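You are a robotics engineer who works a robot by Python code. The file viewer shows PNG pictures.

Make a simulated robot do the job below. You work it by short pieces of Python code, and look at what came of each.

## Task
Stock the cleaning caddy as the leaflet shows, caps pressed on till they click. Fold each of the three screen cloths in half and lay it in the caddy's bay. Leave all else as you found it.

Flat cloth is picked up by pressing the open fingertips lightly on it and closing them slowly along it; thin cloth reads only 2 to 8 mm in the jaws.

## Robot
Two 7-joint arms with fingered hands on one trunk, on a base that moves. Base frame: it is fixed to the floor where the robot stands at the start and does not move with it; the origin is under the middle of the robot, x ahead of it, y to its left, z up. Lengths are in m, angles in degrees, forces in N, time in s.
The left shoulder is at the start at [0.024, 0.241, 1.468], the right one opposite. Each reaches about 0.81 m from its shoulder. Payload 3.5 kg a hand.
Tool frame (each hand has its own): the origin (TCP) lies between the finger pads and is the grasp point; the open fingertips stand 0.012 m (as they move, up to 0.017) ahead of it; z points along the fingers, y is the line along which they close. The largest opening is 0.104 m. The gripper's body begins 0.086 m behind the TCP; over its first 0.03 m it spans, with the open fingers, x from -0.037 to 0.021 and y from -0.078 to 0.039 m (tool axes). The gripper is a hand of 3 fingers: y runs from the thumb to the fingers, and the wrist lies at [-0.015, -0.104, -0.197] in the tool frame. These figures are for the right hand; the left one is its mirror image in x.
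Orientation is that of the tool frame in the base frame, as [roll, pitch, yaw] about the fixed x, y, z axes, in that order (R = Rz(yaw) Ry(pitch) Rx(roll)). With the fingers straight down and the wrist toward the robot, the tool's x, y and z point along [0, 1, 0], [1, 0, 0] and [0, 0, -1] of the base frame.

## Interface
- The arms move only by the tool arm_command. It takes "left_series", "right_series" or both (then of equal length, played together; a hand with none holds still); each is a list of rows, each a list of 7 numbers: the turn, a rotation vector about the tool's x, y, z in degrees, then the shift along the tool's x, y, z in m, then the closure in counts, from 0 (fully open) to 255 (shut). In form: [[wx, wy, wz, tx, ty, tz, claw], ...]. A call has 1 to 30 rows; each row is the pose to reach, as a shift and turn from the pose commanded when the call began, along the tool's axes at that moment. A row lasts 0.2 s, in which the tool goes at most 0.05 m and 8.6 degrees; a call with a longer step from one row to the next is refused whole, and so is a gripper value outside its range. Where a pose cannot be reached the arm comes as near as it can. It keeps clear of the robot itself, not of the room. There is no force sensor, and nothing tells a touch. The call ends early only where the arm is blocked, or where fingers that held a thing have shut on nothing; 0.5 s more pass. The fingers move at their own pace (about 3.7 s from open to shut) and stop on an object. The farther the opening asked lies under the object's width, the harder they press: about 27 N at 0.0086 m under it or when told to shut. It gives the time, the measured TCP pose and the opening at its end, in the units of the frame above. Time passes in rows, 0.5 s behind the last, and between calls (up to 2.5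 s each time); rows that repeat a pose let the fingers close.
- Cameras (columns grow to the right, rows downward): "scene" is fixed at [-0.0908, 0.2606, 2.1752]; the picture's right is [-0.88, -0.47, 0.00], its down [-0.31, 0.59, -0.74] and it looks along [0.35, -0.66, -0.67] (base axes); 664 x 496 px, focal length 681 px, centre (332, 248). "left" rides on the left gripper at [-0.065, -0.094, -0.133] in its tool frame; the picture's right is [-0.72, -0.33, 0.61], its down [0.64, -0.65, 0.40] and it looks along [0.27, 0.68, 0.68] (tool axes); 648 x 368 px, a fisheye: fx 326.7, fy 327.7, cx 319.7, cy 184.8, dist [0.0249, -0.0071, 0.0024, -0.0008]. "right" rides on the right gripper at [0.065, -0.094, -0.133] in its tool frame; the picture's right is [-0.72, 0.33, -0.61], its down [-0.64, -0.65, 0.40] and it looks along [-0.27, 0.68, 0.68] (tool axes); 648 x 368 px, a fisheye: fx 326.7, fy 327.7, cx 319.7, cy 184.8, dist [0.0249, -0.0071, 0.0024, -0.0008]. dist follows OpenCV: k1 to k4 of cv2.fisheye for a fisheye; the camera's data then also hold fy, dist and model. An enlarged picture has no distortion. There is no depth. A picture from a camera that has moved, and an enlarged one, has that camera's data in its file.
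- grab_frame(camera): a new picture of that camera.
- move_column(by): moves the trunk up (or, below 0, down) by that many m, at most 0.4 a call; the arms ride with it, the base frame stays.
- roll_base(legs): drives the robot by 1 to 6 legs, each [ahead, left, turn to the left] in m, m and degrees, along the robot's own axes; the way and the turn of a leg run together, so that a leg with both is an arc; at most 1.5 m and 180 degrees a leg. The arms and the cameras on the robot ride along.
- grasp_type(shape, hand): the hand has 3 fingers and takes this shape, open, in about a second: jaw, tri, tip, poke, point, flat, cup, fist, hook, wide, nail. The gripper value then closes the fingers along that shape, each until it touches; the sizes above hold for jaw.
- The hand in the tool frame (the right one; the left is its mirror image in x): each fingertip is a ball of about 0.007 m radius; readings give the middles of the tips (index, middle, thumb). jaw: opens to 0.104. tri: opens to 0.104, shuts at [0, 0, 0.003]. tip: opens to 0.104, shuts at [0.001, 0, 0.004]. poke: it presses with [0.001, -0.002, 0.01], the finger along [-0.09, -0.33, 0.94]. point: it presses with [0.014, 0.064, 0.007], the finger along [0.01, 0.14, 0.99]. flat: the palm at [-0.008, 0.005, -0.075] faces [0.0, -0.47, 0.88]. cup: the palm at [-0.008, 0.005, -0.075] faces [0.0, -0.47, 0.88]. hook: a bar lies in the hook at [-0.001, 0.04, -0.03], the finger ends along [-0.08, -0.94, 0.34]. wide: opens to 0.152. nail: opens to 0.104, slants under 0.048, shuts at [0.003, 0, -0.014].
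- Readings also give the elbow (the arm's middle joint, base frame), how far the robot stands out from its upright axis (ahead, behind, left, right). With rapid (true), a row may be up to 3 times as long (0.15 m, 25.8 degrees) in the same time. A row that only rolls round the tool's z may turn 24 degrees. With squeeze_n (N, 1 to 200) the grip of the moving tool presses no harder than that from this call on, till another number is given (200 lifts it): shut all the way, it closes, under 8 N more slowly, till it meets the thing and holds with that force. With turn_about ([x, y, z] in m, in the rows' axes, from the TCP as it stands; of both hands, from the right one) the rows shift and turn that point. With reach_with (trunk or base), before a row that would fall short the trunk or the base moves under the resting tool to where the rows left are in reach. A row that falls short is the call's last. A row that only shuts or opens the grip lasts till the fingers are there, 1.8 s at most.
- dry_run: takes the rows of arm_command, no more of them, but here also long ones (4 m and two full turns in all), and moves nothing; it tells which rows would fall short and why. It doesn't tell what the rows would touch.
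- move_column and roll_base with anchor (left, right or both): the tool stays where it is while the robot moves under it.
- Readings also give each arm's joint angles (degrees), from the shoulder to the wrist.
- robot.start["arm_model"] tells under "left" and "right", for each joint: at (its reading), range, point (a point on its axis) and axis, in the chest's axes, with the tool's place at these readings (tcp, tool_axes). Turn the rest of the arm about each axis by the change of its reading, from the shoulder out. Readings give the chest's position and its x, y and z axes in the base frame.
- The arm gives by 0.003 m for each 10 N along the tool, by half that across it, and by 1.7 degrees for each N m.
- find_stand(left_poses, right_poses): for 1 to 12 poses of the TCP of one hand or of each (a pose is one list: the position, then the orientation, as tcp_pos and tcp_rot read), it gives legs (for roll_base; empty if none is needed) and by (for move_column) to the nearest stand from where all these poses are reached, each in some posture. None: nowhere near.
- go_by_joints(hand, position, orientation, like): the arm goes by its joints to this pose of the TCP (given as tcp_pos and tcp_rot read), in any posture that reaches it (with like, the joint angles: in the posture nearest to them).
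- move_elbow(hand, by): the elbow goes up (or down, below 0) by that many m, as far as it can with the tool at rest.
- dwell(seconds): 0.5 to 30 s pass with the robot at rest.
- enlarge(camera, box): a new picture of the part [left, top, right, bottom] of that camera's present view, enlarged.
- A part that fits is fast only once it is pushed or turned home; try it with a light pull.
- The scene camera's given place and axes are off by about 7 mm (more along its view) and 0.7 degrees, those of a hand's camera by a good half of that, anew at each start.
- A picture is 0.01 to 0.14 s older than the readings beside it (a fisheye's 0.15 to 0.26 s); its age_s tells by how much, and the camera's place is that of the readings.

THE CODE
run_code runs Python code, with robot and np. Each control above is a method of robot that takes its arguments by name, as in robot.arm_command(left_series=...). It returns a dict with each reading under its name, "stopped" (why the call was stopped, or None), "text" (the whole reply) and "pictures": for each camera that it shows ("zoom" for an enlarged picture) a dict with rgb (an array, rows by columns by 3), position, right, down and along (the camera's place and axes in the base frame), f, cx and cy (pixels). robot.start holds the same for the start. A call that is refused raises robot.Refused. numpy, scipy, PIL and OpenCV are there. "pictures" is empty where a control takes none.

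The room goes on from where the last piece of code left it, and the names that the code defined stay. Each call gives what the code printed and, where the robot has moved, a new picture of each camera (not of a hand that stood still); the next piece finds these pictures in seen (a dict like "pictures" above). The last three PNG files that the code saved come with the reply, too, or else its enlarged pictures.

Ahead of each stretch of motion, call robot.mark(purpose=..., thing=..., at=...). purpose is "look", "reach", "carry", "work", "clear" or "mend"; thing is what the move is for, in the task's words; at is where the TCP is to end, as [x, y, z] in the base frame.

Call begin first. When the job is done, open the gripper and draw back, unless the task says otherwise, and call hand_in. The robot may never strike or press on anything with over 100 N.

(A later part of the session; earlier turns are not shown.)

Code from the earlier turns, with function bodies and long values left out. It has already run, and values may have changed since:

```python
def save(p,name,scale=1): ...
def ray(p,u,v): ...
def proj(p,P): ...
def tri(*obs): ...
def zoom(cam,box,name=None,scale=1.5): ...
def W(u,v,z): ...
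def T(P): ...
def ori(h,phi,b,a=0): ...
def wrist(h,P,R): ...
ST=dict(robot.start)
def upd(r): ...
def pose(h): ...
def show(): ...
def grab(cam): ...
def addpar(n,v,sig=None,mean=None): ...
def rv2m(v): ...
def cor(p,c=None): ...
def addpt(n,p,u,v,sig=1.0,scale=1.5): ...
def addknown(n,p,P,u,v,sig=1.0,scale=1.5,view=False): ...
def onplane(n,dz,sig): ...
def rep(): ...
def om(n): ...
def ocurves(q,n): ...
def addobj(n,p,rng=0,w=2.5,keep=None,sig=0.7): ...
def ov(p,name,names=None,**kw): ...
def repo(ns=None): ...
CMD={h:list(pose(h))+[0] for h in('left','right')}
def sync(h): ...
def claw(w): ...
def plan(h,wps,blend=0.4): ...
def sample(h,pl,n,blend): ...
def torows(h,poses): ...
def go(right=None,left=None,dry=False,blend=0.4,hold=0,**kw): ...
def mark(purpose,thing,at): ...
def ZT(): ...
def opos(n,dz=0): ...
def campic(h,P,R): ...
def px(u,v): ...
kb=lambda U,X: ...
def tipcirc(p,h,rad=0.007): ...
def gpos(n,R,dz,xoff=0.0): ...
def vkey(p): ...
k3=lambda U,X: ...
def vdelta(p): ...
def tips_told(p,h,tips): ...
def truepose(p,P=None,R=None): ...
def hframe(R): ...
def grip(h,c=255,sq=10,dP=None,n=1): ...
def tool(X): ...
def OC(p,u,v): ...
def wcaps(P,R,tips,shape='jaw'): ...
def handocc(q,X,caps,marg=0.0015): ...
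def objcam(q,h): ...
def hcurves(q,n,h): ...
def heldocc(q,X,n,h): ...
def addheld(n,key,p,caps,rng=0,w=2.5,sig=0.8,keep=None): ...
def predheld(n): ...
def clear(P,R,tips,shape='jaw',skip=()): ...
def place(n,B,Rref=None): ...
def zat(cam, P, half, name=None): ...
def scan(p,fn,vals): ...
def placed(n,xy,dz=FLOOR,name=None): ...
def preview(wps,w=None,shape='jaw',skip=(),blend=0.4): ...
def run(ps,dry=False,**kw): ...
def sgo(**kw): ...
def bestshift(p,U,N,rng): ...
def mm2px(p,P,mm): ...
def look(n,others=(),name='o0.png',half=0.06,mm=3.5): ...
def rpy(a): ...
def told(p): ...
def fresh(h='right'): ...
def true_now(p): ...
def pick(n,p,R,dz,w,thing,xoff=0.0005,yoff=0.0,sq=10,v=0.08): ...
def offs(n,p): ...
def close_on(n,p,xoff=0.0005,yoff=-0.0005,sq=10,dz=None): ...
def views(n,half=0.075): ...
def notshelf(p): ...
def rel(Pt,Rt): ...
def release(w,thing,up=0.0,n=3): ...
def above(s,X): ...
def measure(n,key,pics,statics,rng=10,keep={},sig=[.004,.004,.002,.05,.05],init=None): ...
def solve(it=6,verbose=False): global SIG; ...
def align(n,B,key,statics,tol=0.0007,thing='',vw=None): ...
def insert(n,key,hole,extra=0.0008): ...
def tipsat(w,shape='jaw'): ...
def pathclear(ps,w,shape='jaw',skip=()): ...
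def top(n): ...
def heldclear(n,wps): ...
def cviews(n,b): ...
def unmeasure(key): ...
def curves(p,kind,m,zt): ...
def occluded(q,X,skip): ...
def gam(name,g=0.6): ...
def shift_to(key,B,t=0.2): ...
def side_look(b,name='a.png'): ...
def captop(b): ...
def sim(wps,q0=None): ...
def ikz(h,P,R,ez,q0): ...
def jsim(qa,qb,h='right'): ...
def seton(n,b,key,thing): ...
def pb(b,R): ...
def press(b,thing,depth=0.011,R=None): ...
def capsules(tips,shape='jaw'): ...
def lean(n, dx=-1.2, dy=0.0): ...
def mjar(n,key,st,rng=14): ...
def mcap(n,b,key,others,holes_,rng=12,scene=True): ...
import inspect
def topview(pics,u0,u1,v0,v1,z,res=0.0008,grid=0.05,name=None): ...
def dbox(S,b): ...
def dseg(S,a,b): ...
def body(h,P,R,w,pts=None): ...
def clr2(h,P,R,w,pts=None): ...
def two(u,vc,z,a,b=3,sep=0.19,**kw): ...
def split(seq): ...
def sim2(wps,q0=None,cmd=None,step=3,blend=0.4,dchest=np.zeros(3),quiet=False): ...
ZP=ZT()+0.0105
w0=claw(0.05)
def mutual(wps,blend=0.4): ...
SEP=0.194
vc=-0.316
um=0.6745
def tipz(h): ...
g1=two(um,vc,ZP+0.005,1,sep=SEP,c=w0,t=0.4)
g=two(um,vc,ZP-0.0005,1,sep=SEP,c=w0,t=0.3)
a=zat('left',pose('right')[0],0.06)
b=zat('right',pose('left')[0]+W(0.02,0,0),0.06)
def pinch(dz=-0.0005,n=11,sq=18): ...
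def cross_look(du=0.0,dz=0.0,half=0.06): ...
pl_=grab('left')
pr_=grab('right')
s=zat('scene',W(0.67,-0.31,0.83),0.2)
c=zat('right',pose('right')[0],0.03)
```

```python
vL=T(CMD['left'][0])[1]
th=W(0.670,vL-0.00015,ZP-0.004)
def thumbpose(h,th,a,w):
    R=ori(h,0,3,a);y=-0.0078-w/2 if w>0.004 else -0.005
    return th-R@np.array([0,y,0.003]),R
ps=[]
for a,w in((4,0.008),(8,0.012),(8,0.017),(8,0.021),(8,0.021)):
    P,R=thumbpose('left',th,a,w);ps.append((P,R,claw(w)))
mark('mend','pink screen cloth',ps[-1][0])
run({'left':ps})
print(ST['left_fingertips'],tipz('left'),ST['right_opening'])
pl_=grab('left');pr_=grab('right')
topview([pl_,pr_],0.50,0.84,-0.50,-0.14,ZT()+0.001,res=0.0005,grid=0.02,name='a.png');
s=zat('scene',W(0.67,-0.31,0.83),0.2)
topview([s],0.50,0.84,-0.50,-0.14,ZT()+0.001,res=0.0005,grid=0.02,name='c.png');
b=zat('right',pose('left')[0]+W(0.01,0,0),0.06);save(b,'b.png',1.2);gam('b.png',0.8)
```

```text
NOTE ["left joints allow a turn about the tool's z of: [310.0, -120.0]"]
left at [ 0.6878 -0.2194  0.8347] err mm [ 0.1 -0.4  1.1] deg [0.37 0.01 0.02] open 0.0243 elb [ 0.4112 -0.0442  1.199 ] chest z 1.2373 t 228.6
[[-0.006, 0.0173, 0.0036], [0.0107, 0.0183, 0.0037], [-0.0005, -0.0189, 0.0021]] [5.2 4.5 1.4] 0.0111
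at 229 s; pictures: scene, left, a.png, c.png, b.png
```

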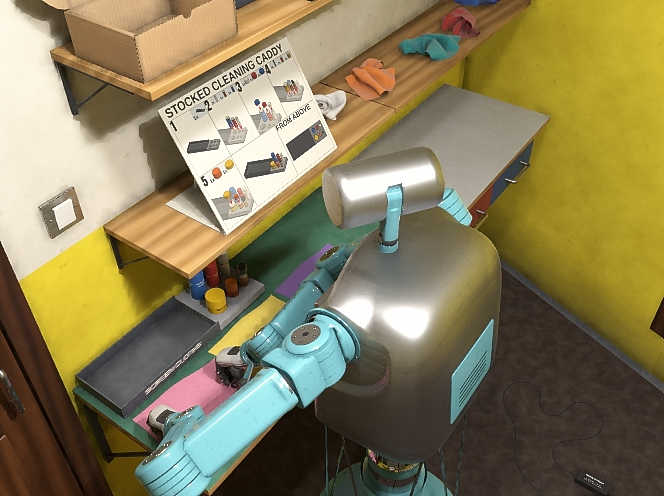

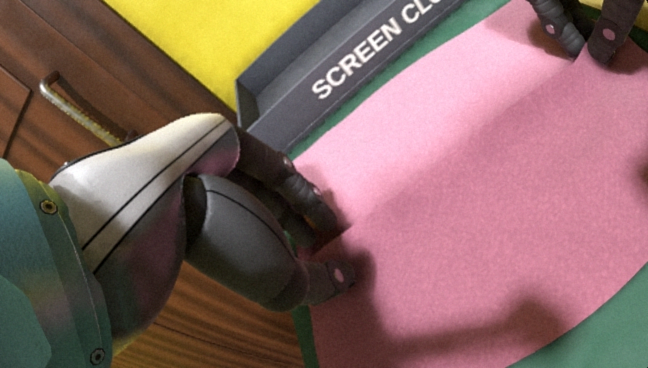

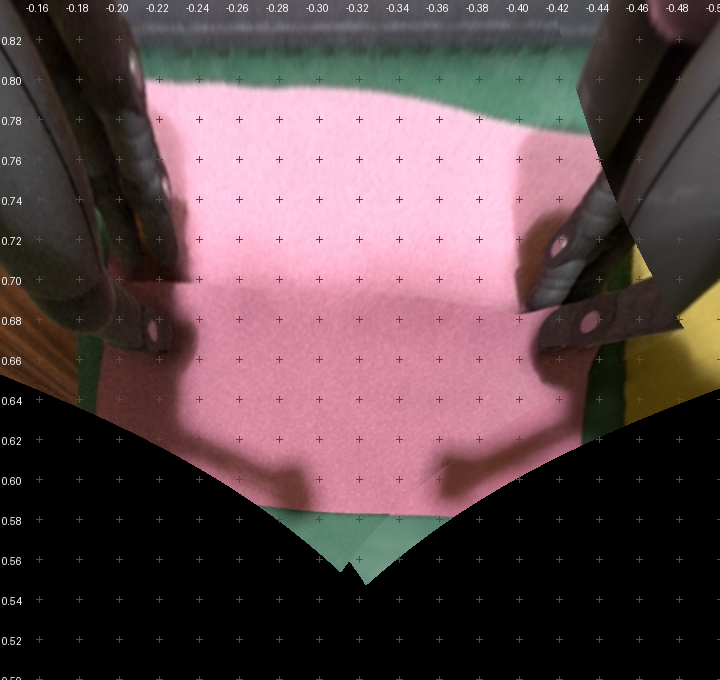

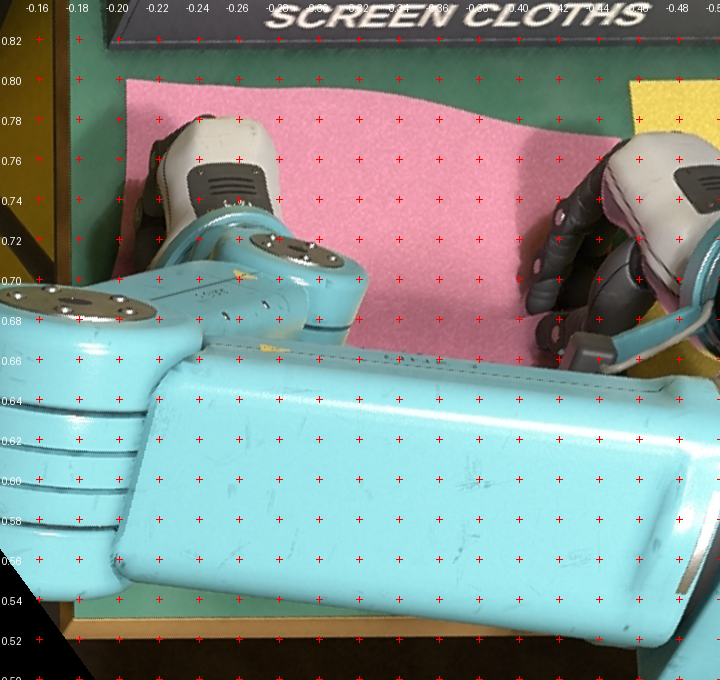

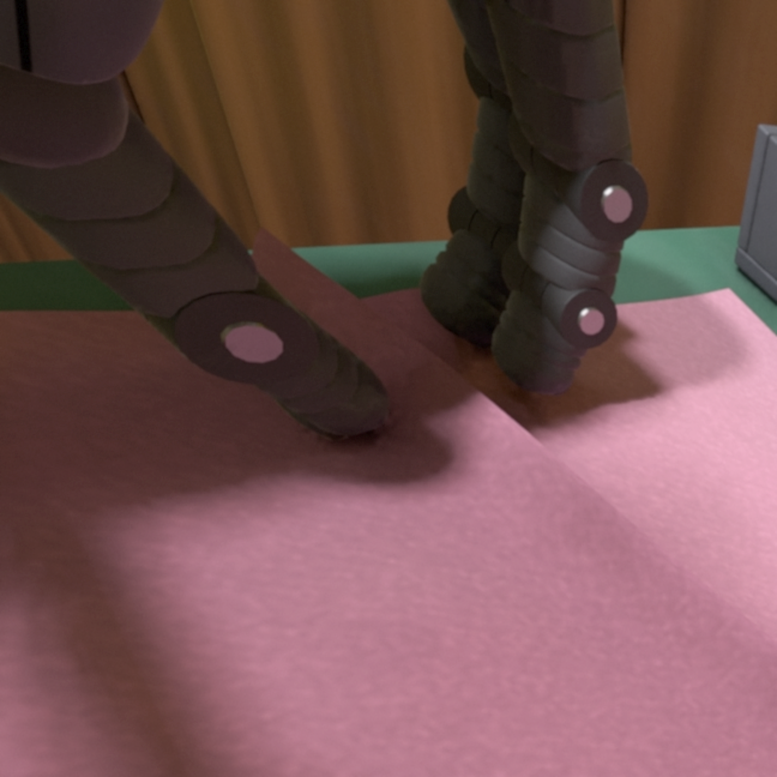

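```python
P0,R0,c0=CMD['left']
Rl=ori('left',0,3,-1.2);Pl=W(0.6865,vL,ZP-0.001)
ps=[((P0+Pl)/2,ori('left',0,3,3.4),c0),(Pl,Rl,c0),(Pl,Rl,c0)]
for i in range(1,6): ps.append((Pl+W(-0.003*i/5,0,0),Rl,c0+(255-c0)*i/5))
ps+=[ps[-1]]*2
mark('mend','pink screen cloth',ps[-1][0])
run({'left':ps},squeeze_n=18)
print(ST['left_fingertips'],tipz('left'),ST['right_opening'])
pl_=grab('left');pr_=grab('right')
topview([pl_,pr_],0.50,0.84,-0.50,-0.14,ZT()+0.001,res=0.0005,grid=0.02,name='a.png');
s=zat('scene',W(0.67,-0.31,0.83),0.2)
topview([s],0.50,0.84,-0.50,-0.14,ZT()+0.001,res=0.0005,grid=0.02,name='c.png');
b=zat('right',pose('left')[0]+W(0.01,0,0),0.06);save(b,'b.png',1.2);gam('b.png',0.8)
```

```text
NOTE ["left joints allow a turn about the tool's z of: [20.0, -120.0]"]
left at [ 0.6836 -0.2195  0.8323] err mm [ 0.1 -0.5  1.2] deg [-0.1  -0.    0.14] open 0.0059 elb [ 0.4215 -0.0458  1.204 ] chest z 1.2373 t 232.4
[[-0.0062, 0.0083, 0.0031], [0.0101, 0.0085, 0.002], [0.0007, -0.0042, 0.0016]] [0.8 1.  2.2] 0.0111
at 233 s; pictures: scene, left, a.png, c.png, b.png
```

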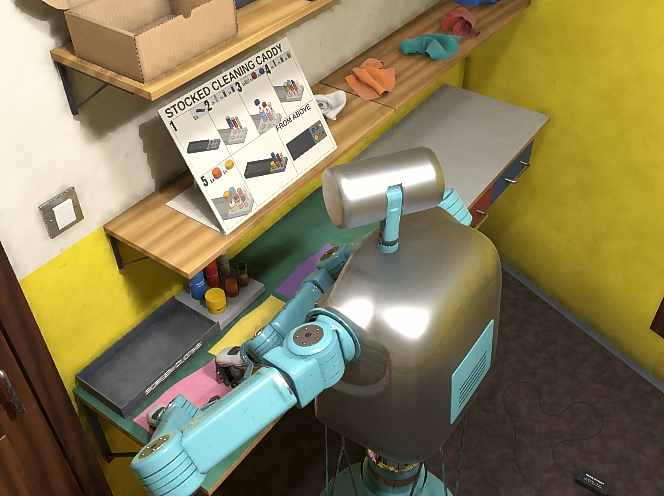

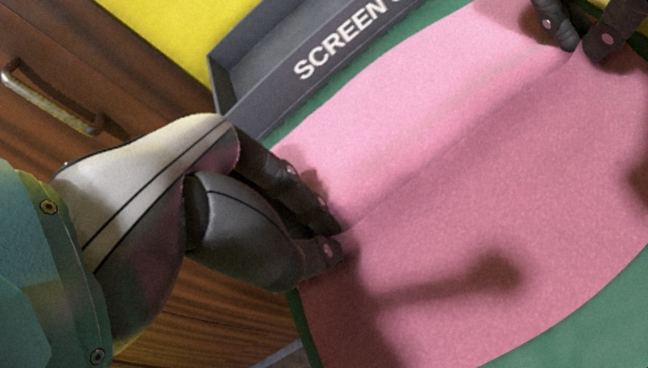

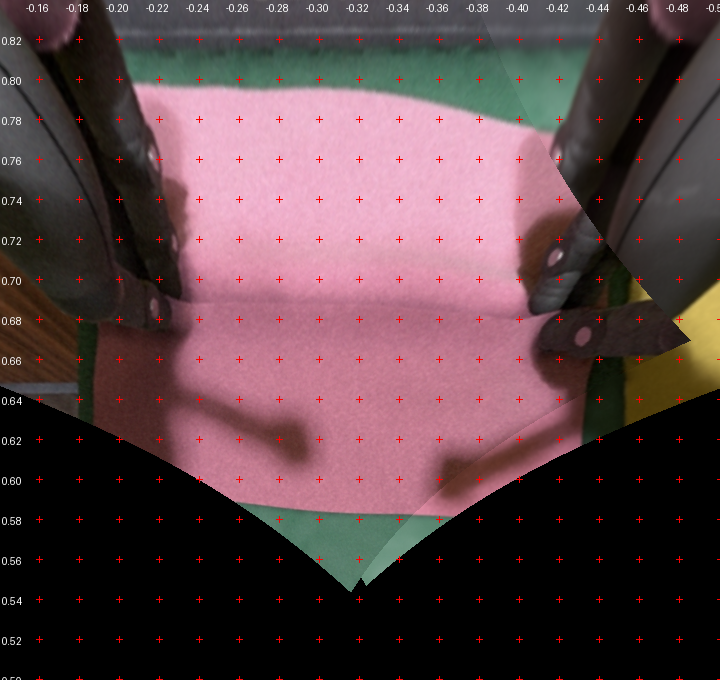

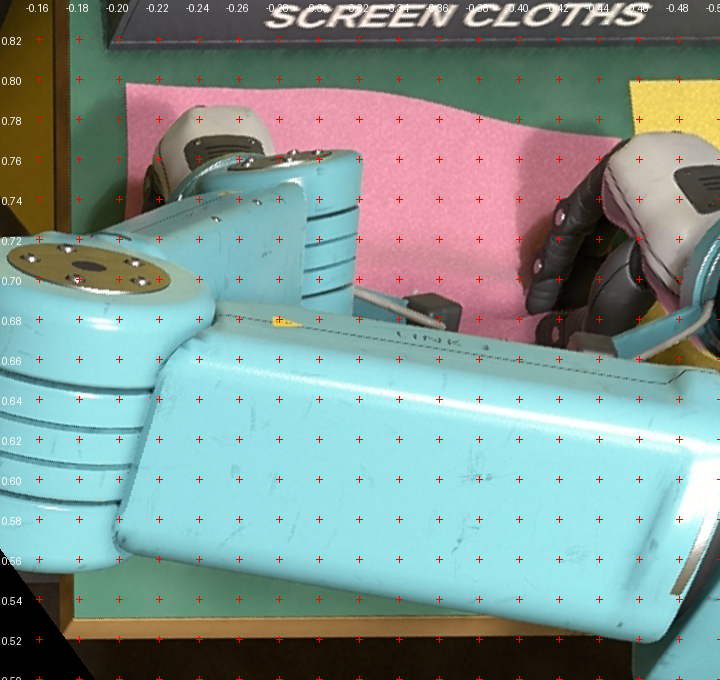

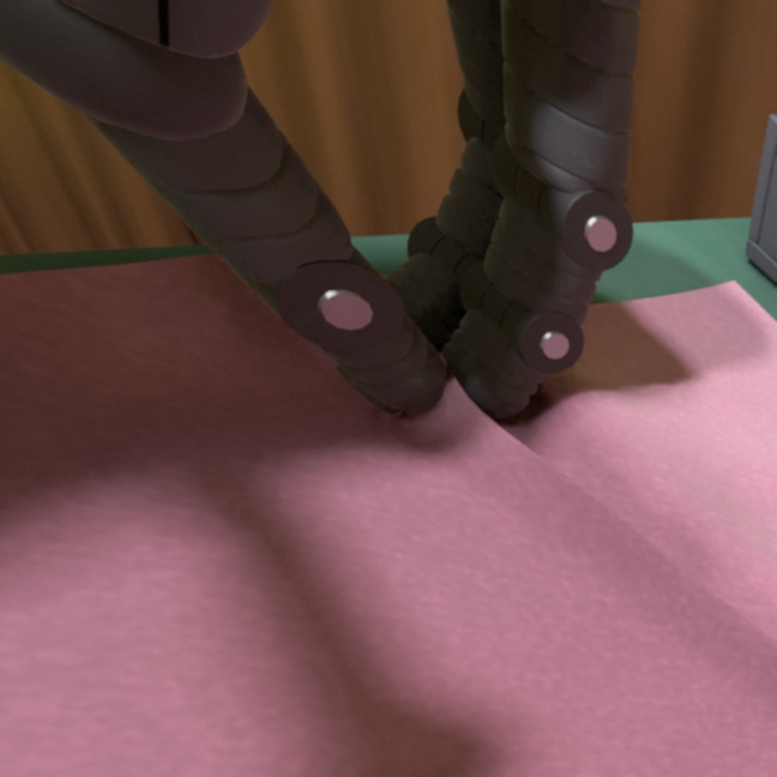

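```python
vL=T(CMD['left'][0])[1];vR=T(CMD['right'][0])[1];SEP=vL-vR-0.001;vc=(vL+vR)/2;print(SEP,vc)
seq=[two(0.680,vc,ZP+0.025,1,sep=SEP,c=255,t=0.6),two(0.682,vc,0.92,4,sep=SEP,c=255,t=0.8),two(0.695,vc-0.005,0.975,12,sep=SEP,c=255,t=0.7)]
wps=split(seq);sim2(wps,quiet=True);mutual(wps)
mark('work','pink screen cloth',seq[-1]['right']['P'])
sgo(**wps)
for h in('left','right'): print(h,ST[h+'_fingertips'])
s=zat('scene',W(0.69,-0.31,0.9),0.2);save(s,'c.png',1.5)
cross_look(0,-0.04,0.1)
```

```text
0.19300000000000012 -0.31600000000000006
left 13 rows, max step 2.9 {'table': -1}
right 13 rows, max step 2.1 {'table': -1}
between the arms mm [39, 38, 38, 37, 37, 37, 37, 37, 37, 37, 37, 37, 37]
NOTE ["left joints allow a turn about the tool's z of: [20.0, -110.0]", "right joints allow a turn about the tool's z of: [20.0, -170.0]"]
right at [ 0.6953 -0.4177  0.9749] err mm [ 0.3 -0.2 -0.1] deg [-0.14  0.11  0.18] open 0.0078 elb [ 0.6163 -0.7132  1.105 ] chest z 1.2378 t 235.7
left at [ 0.6948 -0.2252  0.9754] err mm [-0.2 -0.7  0.4] deg [0.24 0.31 0.11] open 0.0043 elb [ 0.3386 -0.0382  1.224 ] chest z 1.2378 t 235.7
left [[-0.007, 0.0079, 0.0039], [0.0111, 0.0073, 0.0022], [0.0007, -0.0042, 0.0016]]
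right [[0.005, 0.0107, 0.0031], [-0.0107, 0.0109, 0.0033], [0.0007, -0.0042, 0.0014]]
at 237 s; pictures: scene, right, left, c.png, a.png, b.png
```

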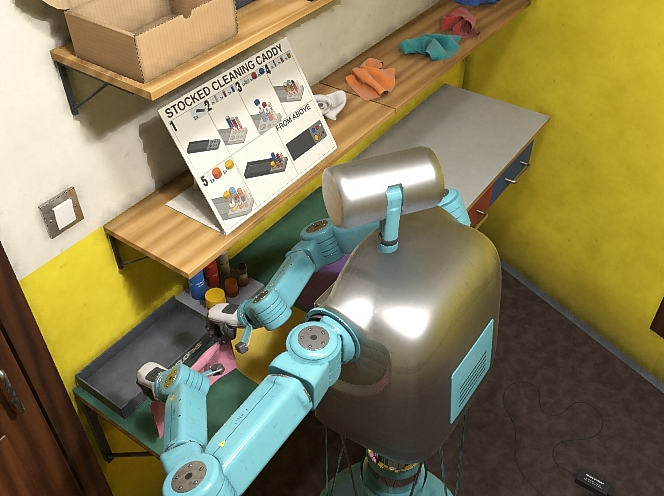

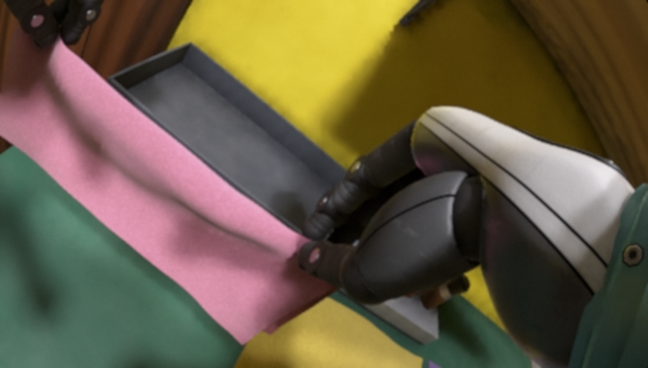

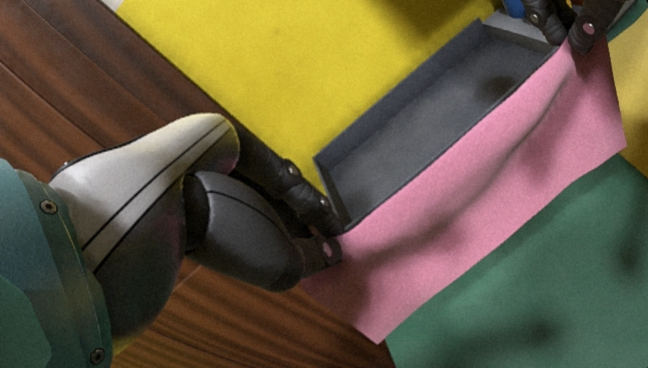

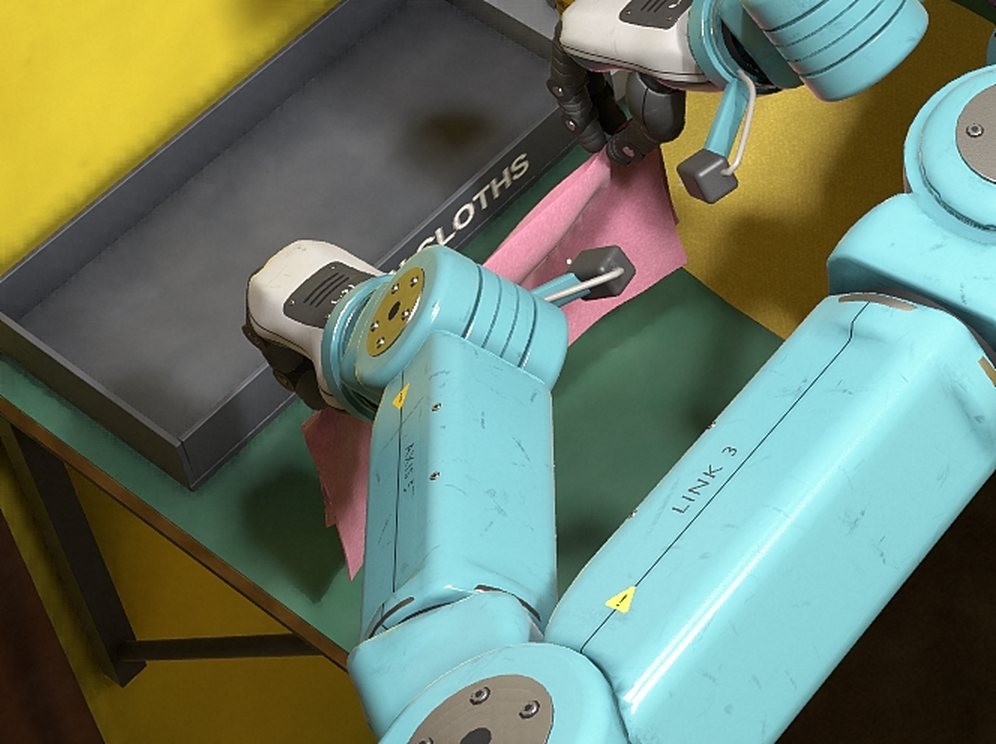

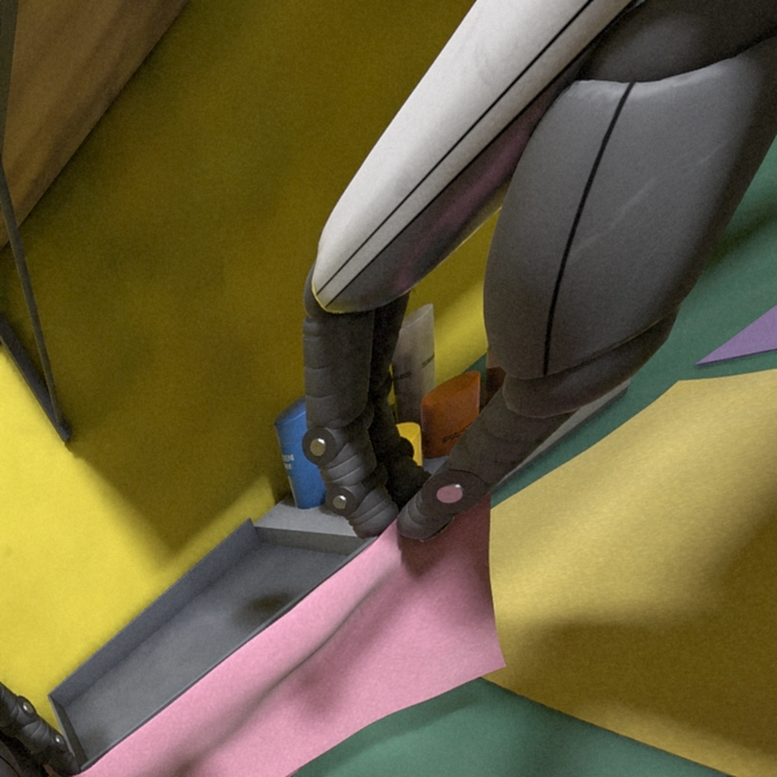

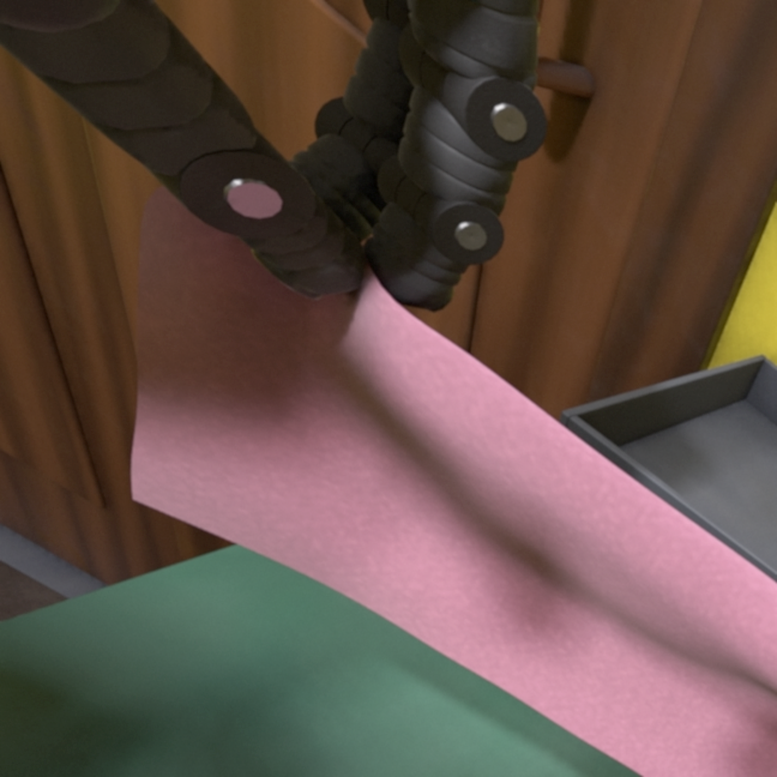

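```python
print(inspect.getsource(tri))
pl_=grab('left');pr_=grab('right')
zr=zoom('right',[200,260,340,368]);save(zr,'a.png',1.2);gam('a.png',0.7)
zl=zoom('left',[270,250,420,368]);save(zl,'b.png',1.2);gam('b.png',0.7)
print(tri([(cor(pl_),626,147),(cor(pr_),243,345),(cor(s),687/1.5,263/1.5)]))
```

```text
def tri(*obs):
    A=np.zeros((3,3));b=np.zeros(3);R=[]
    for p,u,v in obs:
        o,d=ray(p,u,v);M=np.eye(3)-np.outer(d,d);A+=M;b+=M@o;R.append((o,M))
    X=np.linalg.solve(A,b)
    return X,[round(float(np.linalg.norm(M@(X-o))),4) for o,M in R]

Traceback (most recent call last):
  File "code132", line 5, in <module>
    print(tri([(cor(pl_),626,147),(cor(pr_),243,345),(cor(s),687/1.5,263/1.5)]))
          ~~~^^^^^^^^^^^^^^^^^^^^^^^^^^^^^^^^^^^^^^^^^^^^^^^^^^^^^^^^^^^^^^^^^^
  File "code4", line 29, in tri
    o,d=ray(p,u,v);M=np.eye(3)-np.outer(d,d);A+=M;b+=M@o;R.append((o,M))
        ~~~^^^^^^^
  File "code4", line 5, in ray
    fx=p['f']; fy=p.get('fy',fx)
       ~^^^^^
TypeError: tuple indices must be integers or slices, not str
at 238 s; pictures: a.png, b.png
```

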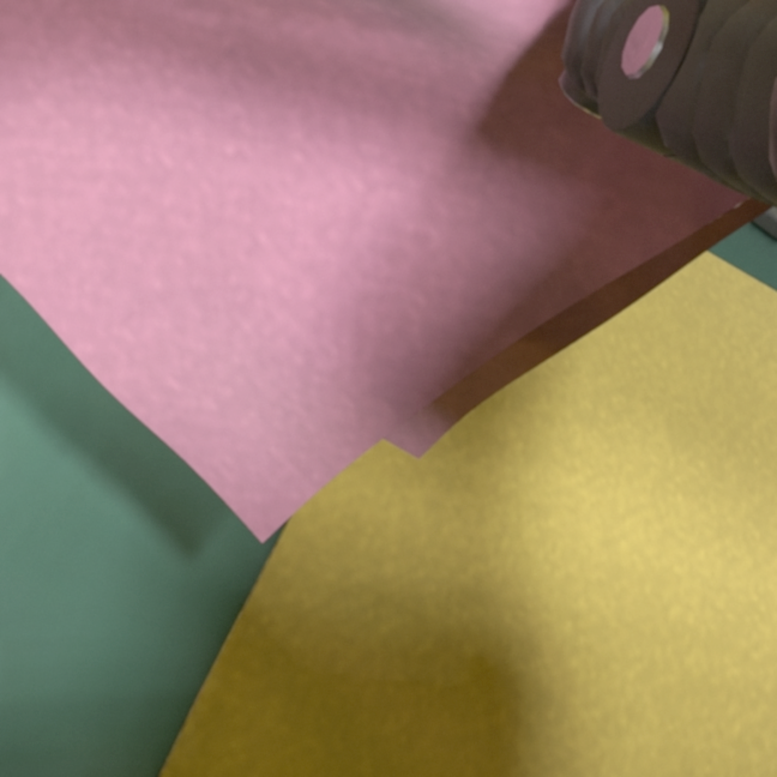

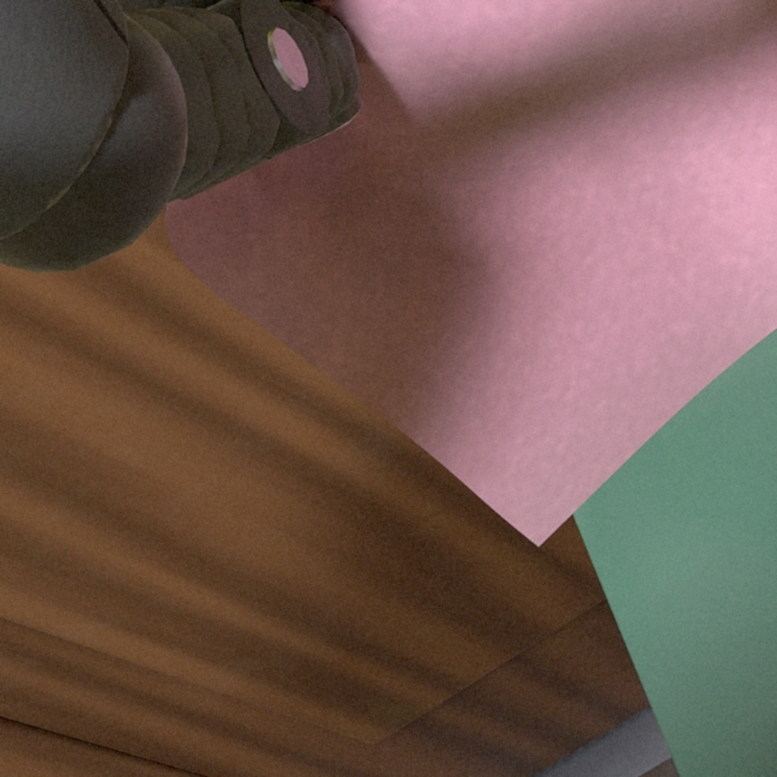

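```python
def tr(*o):
    X,e=tri(*[(cor(p),u,v) for p,u,v in o]);print(np.round(T(X),4),e);return X
print('near right');tr((pl_,626,147),(zr,262/1.2,542/1.2),(s,687/1.5,263/1.5))
print('far right');tr((zr,420/1.2,458/1.2),(s,678/1.5,223/1.5))
print('near left');tr((zl,539/1.2,546/1.2),(s,350/1.5,579/1.5))
o,d=ray(cor(s),328/1.5,526/1.5)
for z in(0.84,0.85,0.86,0.87,0.88): print(z,T(o+d*(z-o[2])/d[2]))
s2=zat('scene',W(0.70,-0.19,0.9),0.08);save(s2,'a.png',1.5);gam('a.png',0.8)
s3=zat('scene',W(0.70,-0.43,0.9),0.08);save(s3,'b.png',1.5);gam('b.png',0.8)
```

```text
near right
[ 0.6784 -0.4385  0.8651] [0.0004, 0.001, 0.0006]
far right
[ 0.6984 -0.4547  0.8692] [0.0012, 0.0012]
near left
[ 0.6799 -0.1896  0.8701] [0.0008, 0.0008]
0.84 [ 0.7301 -0.215   0.84  ]
0.85 [ 0.7237 -0.2115  0.85  ]
0.86 [ 0.7173 -0.208   0.86  ]
0.87 [ 0.7109 -0.2044  0.87  ]
0.88 [ 0.7045 -0.2009  0.88  ]
at 238 s; pictures: a.png, b.png
```

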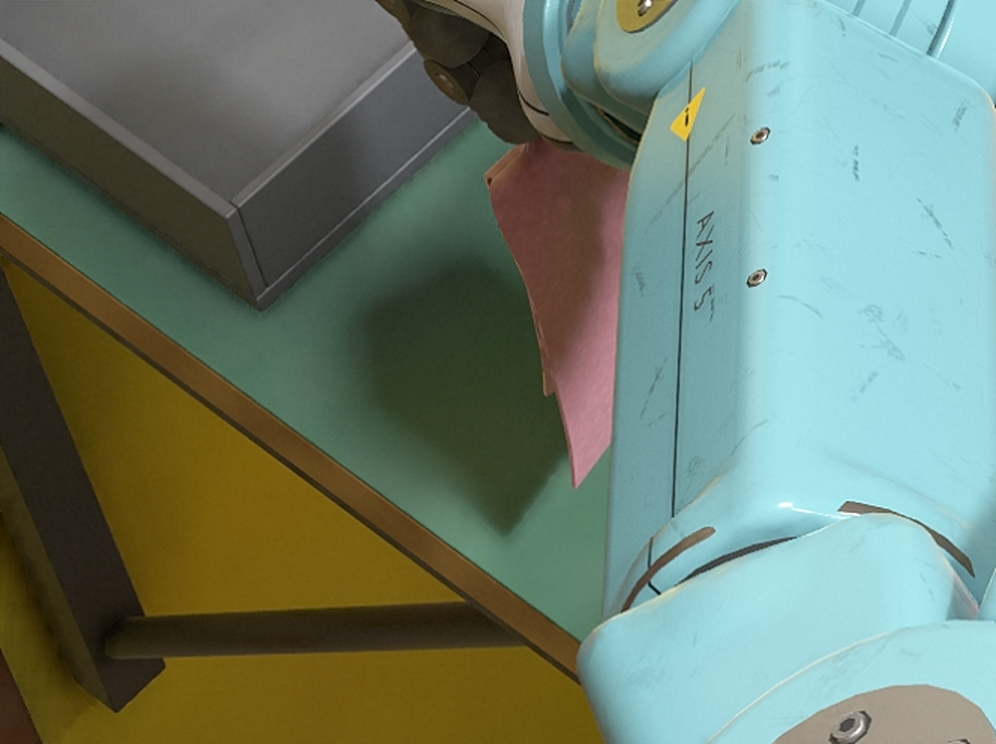

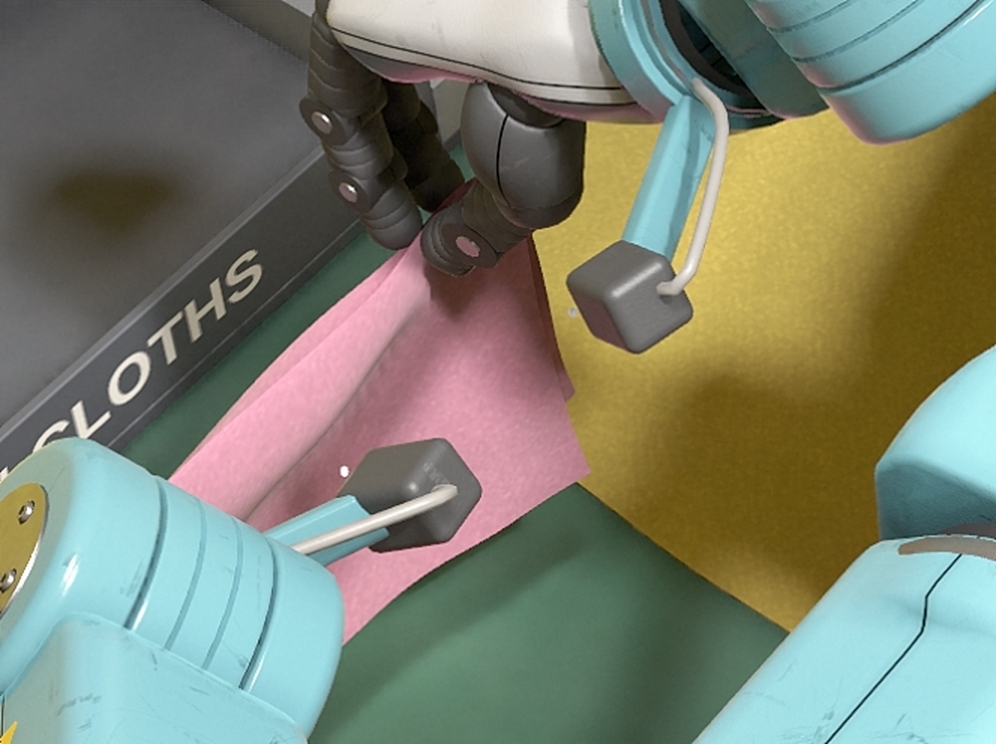

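```python
VB=-0.358
seq=[two(0.77,-0.345,0.99,28,sep=SEP,c=255,t=0.6),two(0.86,VB,0.985,33,sep=SEP,c=255,t=0.6),two(0.942,VB,0.953,33,sep=SEP,c=255,t=0.9)]
wps=split(seq);sim2(wps);mutual(wps)
mark('carry','pink screen cloth',two(0.868,VB,0.85,5,sep=SEP)['right']['P'])
sgo(**wps)
for h in('left','right'): print(h,ST[h+'_fingertips'])
s=zat('scene',W(0.92,-0.35,0.88),0.17);save(s,'c.png',1.5);gam('c.png',0.8)
pl_=grab('left');pr_=grab('right');save(pl_,'a.png',1.7);save(pr_,'b.png',1.7);gam('a.png',0.7);gam('b.png',0.7)
```

```text
l [ 0.702 -0.227  0.976] [  97.   97. -115.  139.   25.  -43.   70.] 0.0 elb [ 0.342 -0.038  1.223] ws 0.259
l [ 0.768 -0.247  0.988] [  95.   86. -117.  133.   -2.  -44.   95.] 0.0 elb [ 0.4   -0.041  1.222] ws 0.284
l [ 0.85  -0.26   0.985] [  92.   71. -114.  118.  -10.  -43.  106.] 0.0 elb [ 0.473 -0.061  1.215] ws 0.348
l [ 0.907 -0.261  0.967] [  89.   62. -112.  104.  -12.  -39.  111.] 0.0 elb [ 0.517 -0.085  1.204] ws 0.404
l [ 0.942 -0.262  0.953] [  87.   56. -111.   93.  -13.  -35.  114.] 0.0 elb [ 0.541 -0.103  1.195] ws 0.44
left 13 rows, max step 10.9 {'wall': 27}
r [ 0.702 -0.42   0.976] [  69.  -14.  -89.   96.   13. -108.   96.] 0.0 elb [ 0.618 -0.715  1.107] ws 0.431
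r [ 0.768 -0.44   0.988] [  73.   -9.  -94.   95.    4. -102.   97.] 0.0 elb [ 0.633 -0.741  1.12 ] ws 0.436
r [ 0.85  -0.453  0.985] [ 75.  -6. -95.  83.   1. -88.  97.] 0.0 elb [ 0.641 -0.755  1.129] ws 0.472
r [ 0.907 -0.454  0.967] [ 75.  -9. -96.  68.  -0. -75.  98.] 0.0 elb [ 0.638 -0.744  1.13 ] ws 0.513
r [ 0.942 -0.454  0.953] [ 75. -12. -96.  55.  -0. -65.  98.] 0.0 elb [ 0.632 -0.725  1.129] ws 0.542
right 13 rows, max step 6.2 {'shelf': 34, 'wall': 27}
between the arms mm [37, 37, 37, 37, 37, 37, 37, 37, 37, 37, 37, 37, 37]
NOTE ["left joints allow a turn about the tool's z of: [320.0, -180.0]", "right joints allow a turn about the tool's z of: [20.0, -80.0]"]
right at [ 0.9423 -0.4548  0.9529] err mm [ 0.3 -0.3 -0.1] deg [ 0.29 -0.06  0.16] open 0.0078 elb [ 0.6294 -0.7275  1.122 ] chest z 1.2376 t 240.9
left at [ 0.9421 -0.2622  0.9529] err mm [ 0.1 -0.7 -0.1] deg [ 0.12  0.13 -0.07] open 0.0043 elb [ 0.5427 -0.1035  1.197 ] chest z 1.2376 t 240.9
left [[-0.0075, 0.0076, 0.0029], [0.0111, 0.0073, 0.0022], [0.0007, -0.0042, 0.0016]]
right [[0.0054, 0.0107, 0.0039], [-0.0109, 0.0128, 0.0024], [0.0012, -0.0032, 0.0013]]
at 242 s; pictures: scene, right, left, c.png, a.png, b.png
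```

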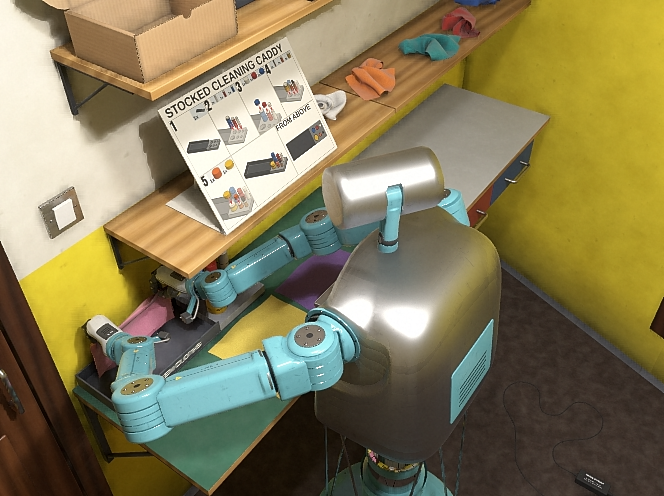

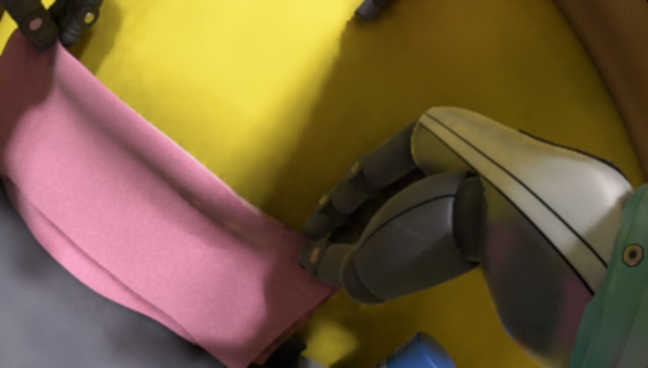

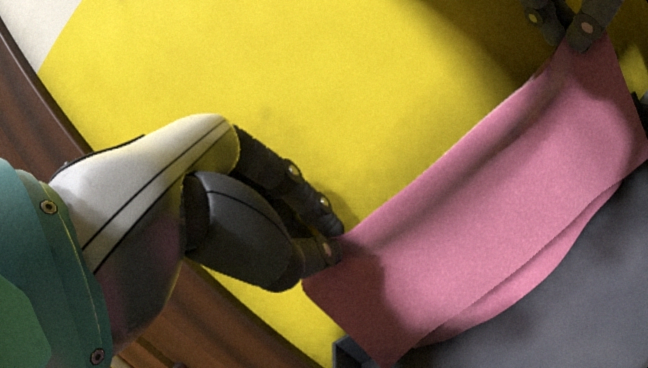

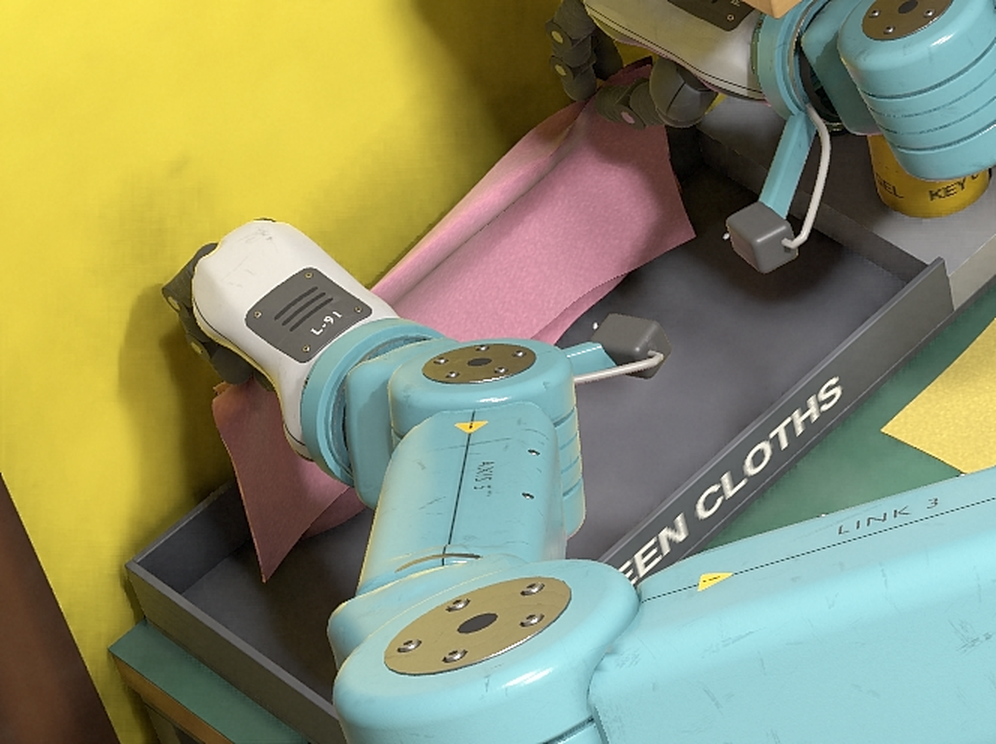

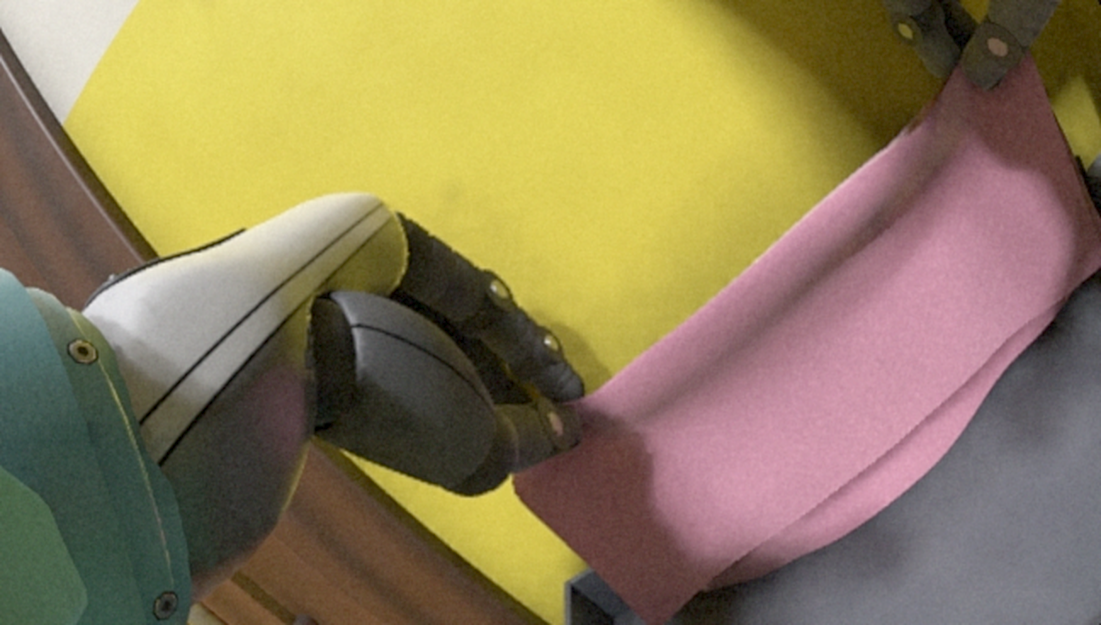

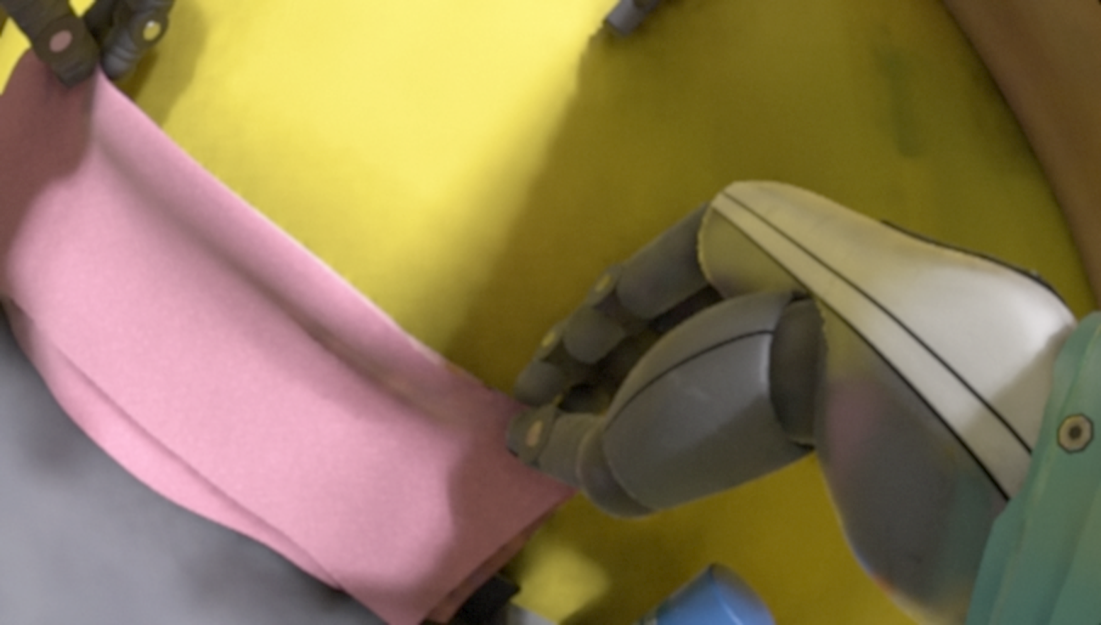

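```python
def onu(p,x,y,u):
    o,d=ray(cor(p),x,y);o=T(o);d=T(d);return np.round(o+d*(u-o[0])/d[0],4)
print('near left');tr((pl_,672/1.7,626/1.7),(s,264/1.5,582/1.5))
for u in(0.92,0.94,0.96):
    print(u,'near right',onu(s,694/1.5,236/1.5,u),'far mid',onu(pl_,940/1.7,462/1.7,u),onu(pr_,130/1.7,470/1.7,u),'near mid',onu(pl_,900/1.7,440/1.7,u))
# far layer's lower edge: match the left camera's curve against the scene camera's
def curve_match(pa,A,pb,B):
    B=np.array(B,float);qb=cor(pb)
    for x,y in A:
        o,d=ray(cor(pa),x,y);ts=np.linspace(0.08,0.4,1500);X=o+np.outer(ts,d);uv=proj(qb,X)
        dd=np.min([dseg(np.c_[uv,0*ts],np.r_[B[i],0],np.r_[B[i+1],0]) for i in range(len(B)-1)],0);i=dd.argmin();print(np.round(T(X[i]),3),round(dd[i],1))
print('far edge');curve_match(pl_,np.array([(730,585),(800,556),(870,515),(940,462),(985,400),(1020,355),(1060,315)])/1.7,s,np.array([(305,537),(330,530),(362,510),(500,400),(556,341),(585,305),(625,280)])/1.5)
print('near edge');curve_match(pl_,np.array([(720,575),(780,530),(900,440),(970,385),(1030,320),(1070,290)])/1.7,s,np.array([(264,582),(305,530),(352,488),(530,341),(560,310),(600,285),(640,266),(694,236)])/1.5)
```

```text
near left
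[ 0.9466 -0.2309  0.8366] [0.0003, 0.0003]
0.92 near right [ 0.92   -0.4655  0.8642] far mid [ 0.92   -0.3578  0.8559] [ 0.92   -0.3579  0.8554] near mid [ 0.92   -0.3488  0.8779]
0.94 near right [ 0.94   -0.4792  0.8391] far mid [ 0.94   -0.3629  0.8327] [ 0.94   -0.3519  0.8305] near mid [ 0.94   -0.3526  0.858 ]
0.96 near right [ 0.96  -0.493  0.814] far mid [ 0.96   -0.368   0.8095] [ 0.96   -0.3458  0.8057] near mid [ 0.96   -0.3564  0.838 ]
far edge
[ 0.892 -0.283  0.899] 0.0
[ 0.938 -0.295  0.841] 0.0
[ 0.98  -0.329  0.789] 0.0
[ 0.991 -0.376  0.774] 0.0
[ 0.946 -0.394  0.836] 0.0
[ 0.962 -0.427  0.824] 0.0
[ 0.928 -0.432  0.858] 2.9
near edge
[ 0.936 -0.268  0.861] 0.0
[ 0.928 -0.298  0.87 ] 0.0
[ 0.932 -0.351  0.866] 0.0
[ 0.949 -0.392  0.846] 0.0
[ 0.931 -0.419  0.866] 0.0
[ 0.92  -0.434  0.872] 0.0
at 242 s; pictures: none, as the robot has not moved
```

```python
def layseq(dz=0.0,start=True):
    k=dict(sep=SEP,c=255)
    S=[two(0.957,VB,0.961+dz,36,t=0.5,**k)] if start else []
    return S+[two(0.956,VB,0.945+dz,34,t=0.5,**k),two(0.932,VB,0.932+dz,24,t=0.5,**k),two(0.895,VB,0.897+dz,14,t=0.7,**k),two(0.870,VB,0.876+dz/2,9,t=0.5,**k),two(0.859,VB,0.871+dz/3,7,t=0.3,**k)]
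wps=split(layseq());sim2(wps,quiet=True)
mark('carry','pink screen cloth',wps['right'][-1]['P'])
sgo(**wps)
s=zat('scene',W(0.90,-0.35,0.85),0.17);save(s,'c.png',1.5);gam('c.png',0.8)
pl_=grab('left');pr_=grab('right')
topview([pl_],0.78,1.02,-0.56,-0.16,0.832,res=0.0005,grid=0.02,name='a.png');topview([pr_],0.78,1.02,-0.56,-0.16,0.832,res=0.0005,grid=0.02,name='b.png');
```

```text
left 17 rows, max step 7.3 {'front': 13, 'wall': 13, 'table': 37}
right 17 rows, max step 4.1 {'front': 13, 'shelf': 35, 'wall': 13, 'table': 37}
NOTE ["left joints allow a turn about the tool's z of: [110.0, -150.0]", "right joints allow a turn about the tool's z of: [20.0, -60.0]"]
right at [ 0.8593 -0.4544  0.8703] err mm [ 0.3  0.1 -0.7] deg [ 0.02 -0.19 -0.08] open 0.0078 elb [ 0.621  -0.7327  1.099 ] chest z 1.2372 t 245.9
left at [ 0.8594 -0.2623  0.8711] err mm [ 0.4 -0.8  0.1] deg [0.28 0.01 0.07] open 0.0043 elb [ 0.5447 -0.1032  1.213 ] chest z 1.2372 t 245.9
at 246 s; pictures: scene, right, left, c.png, a.png, b.png
```

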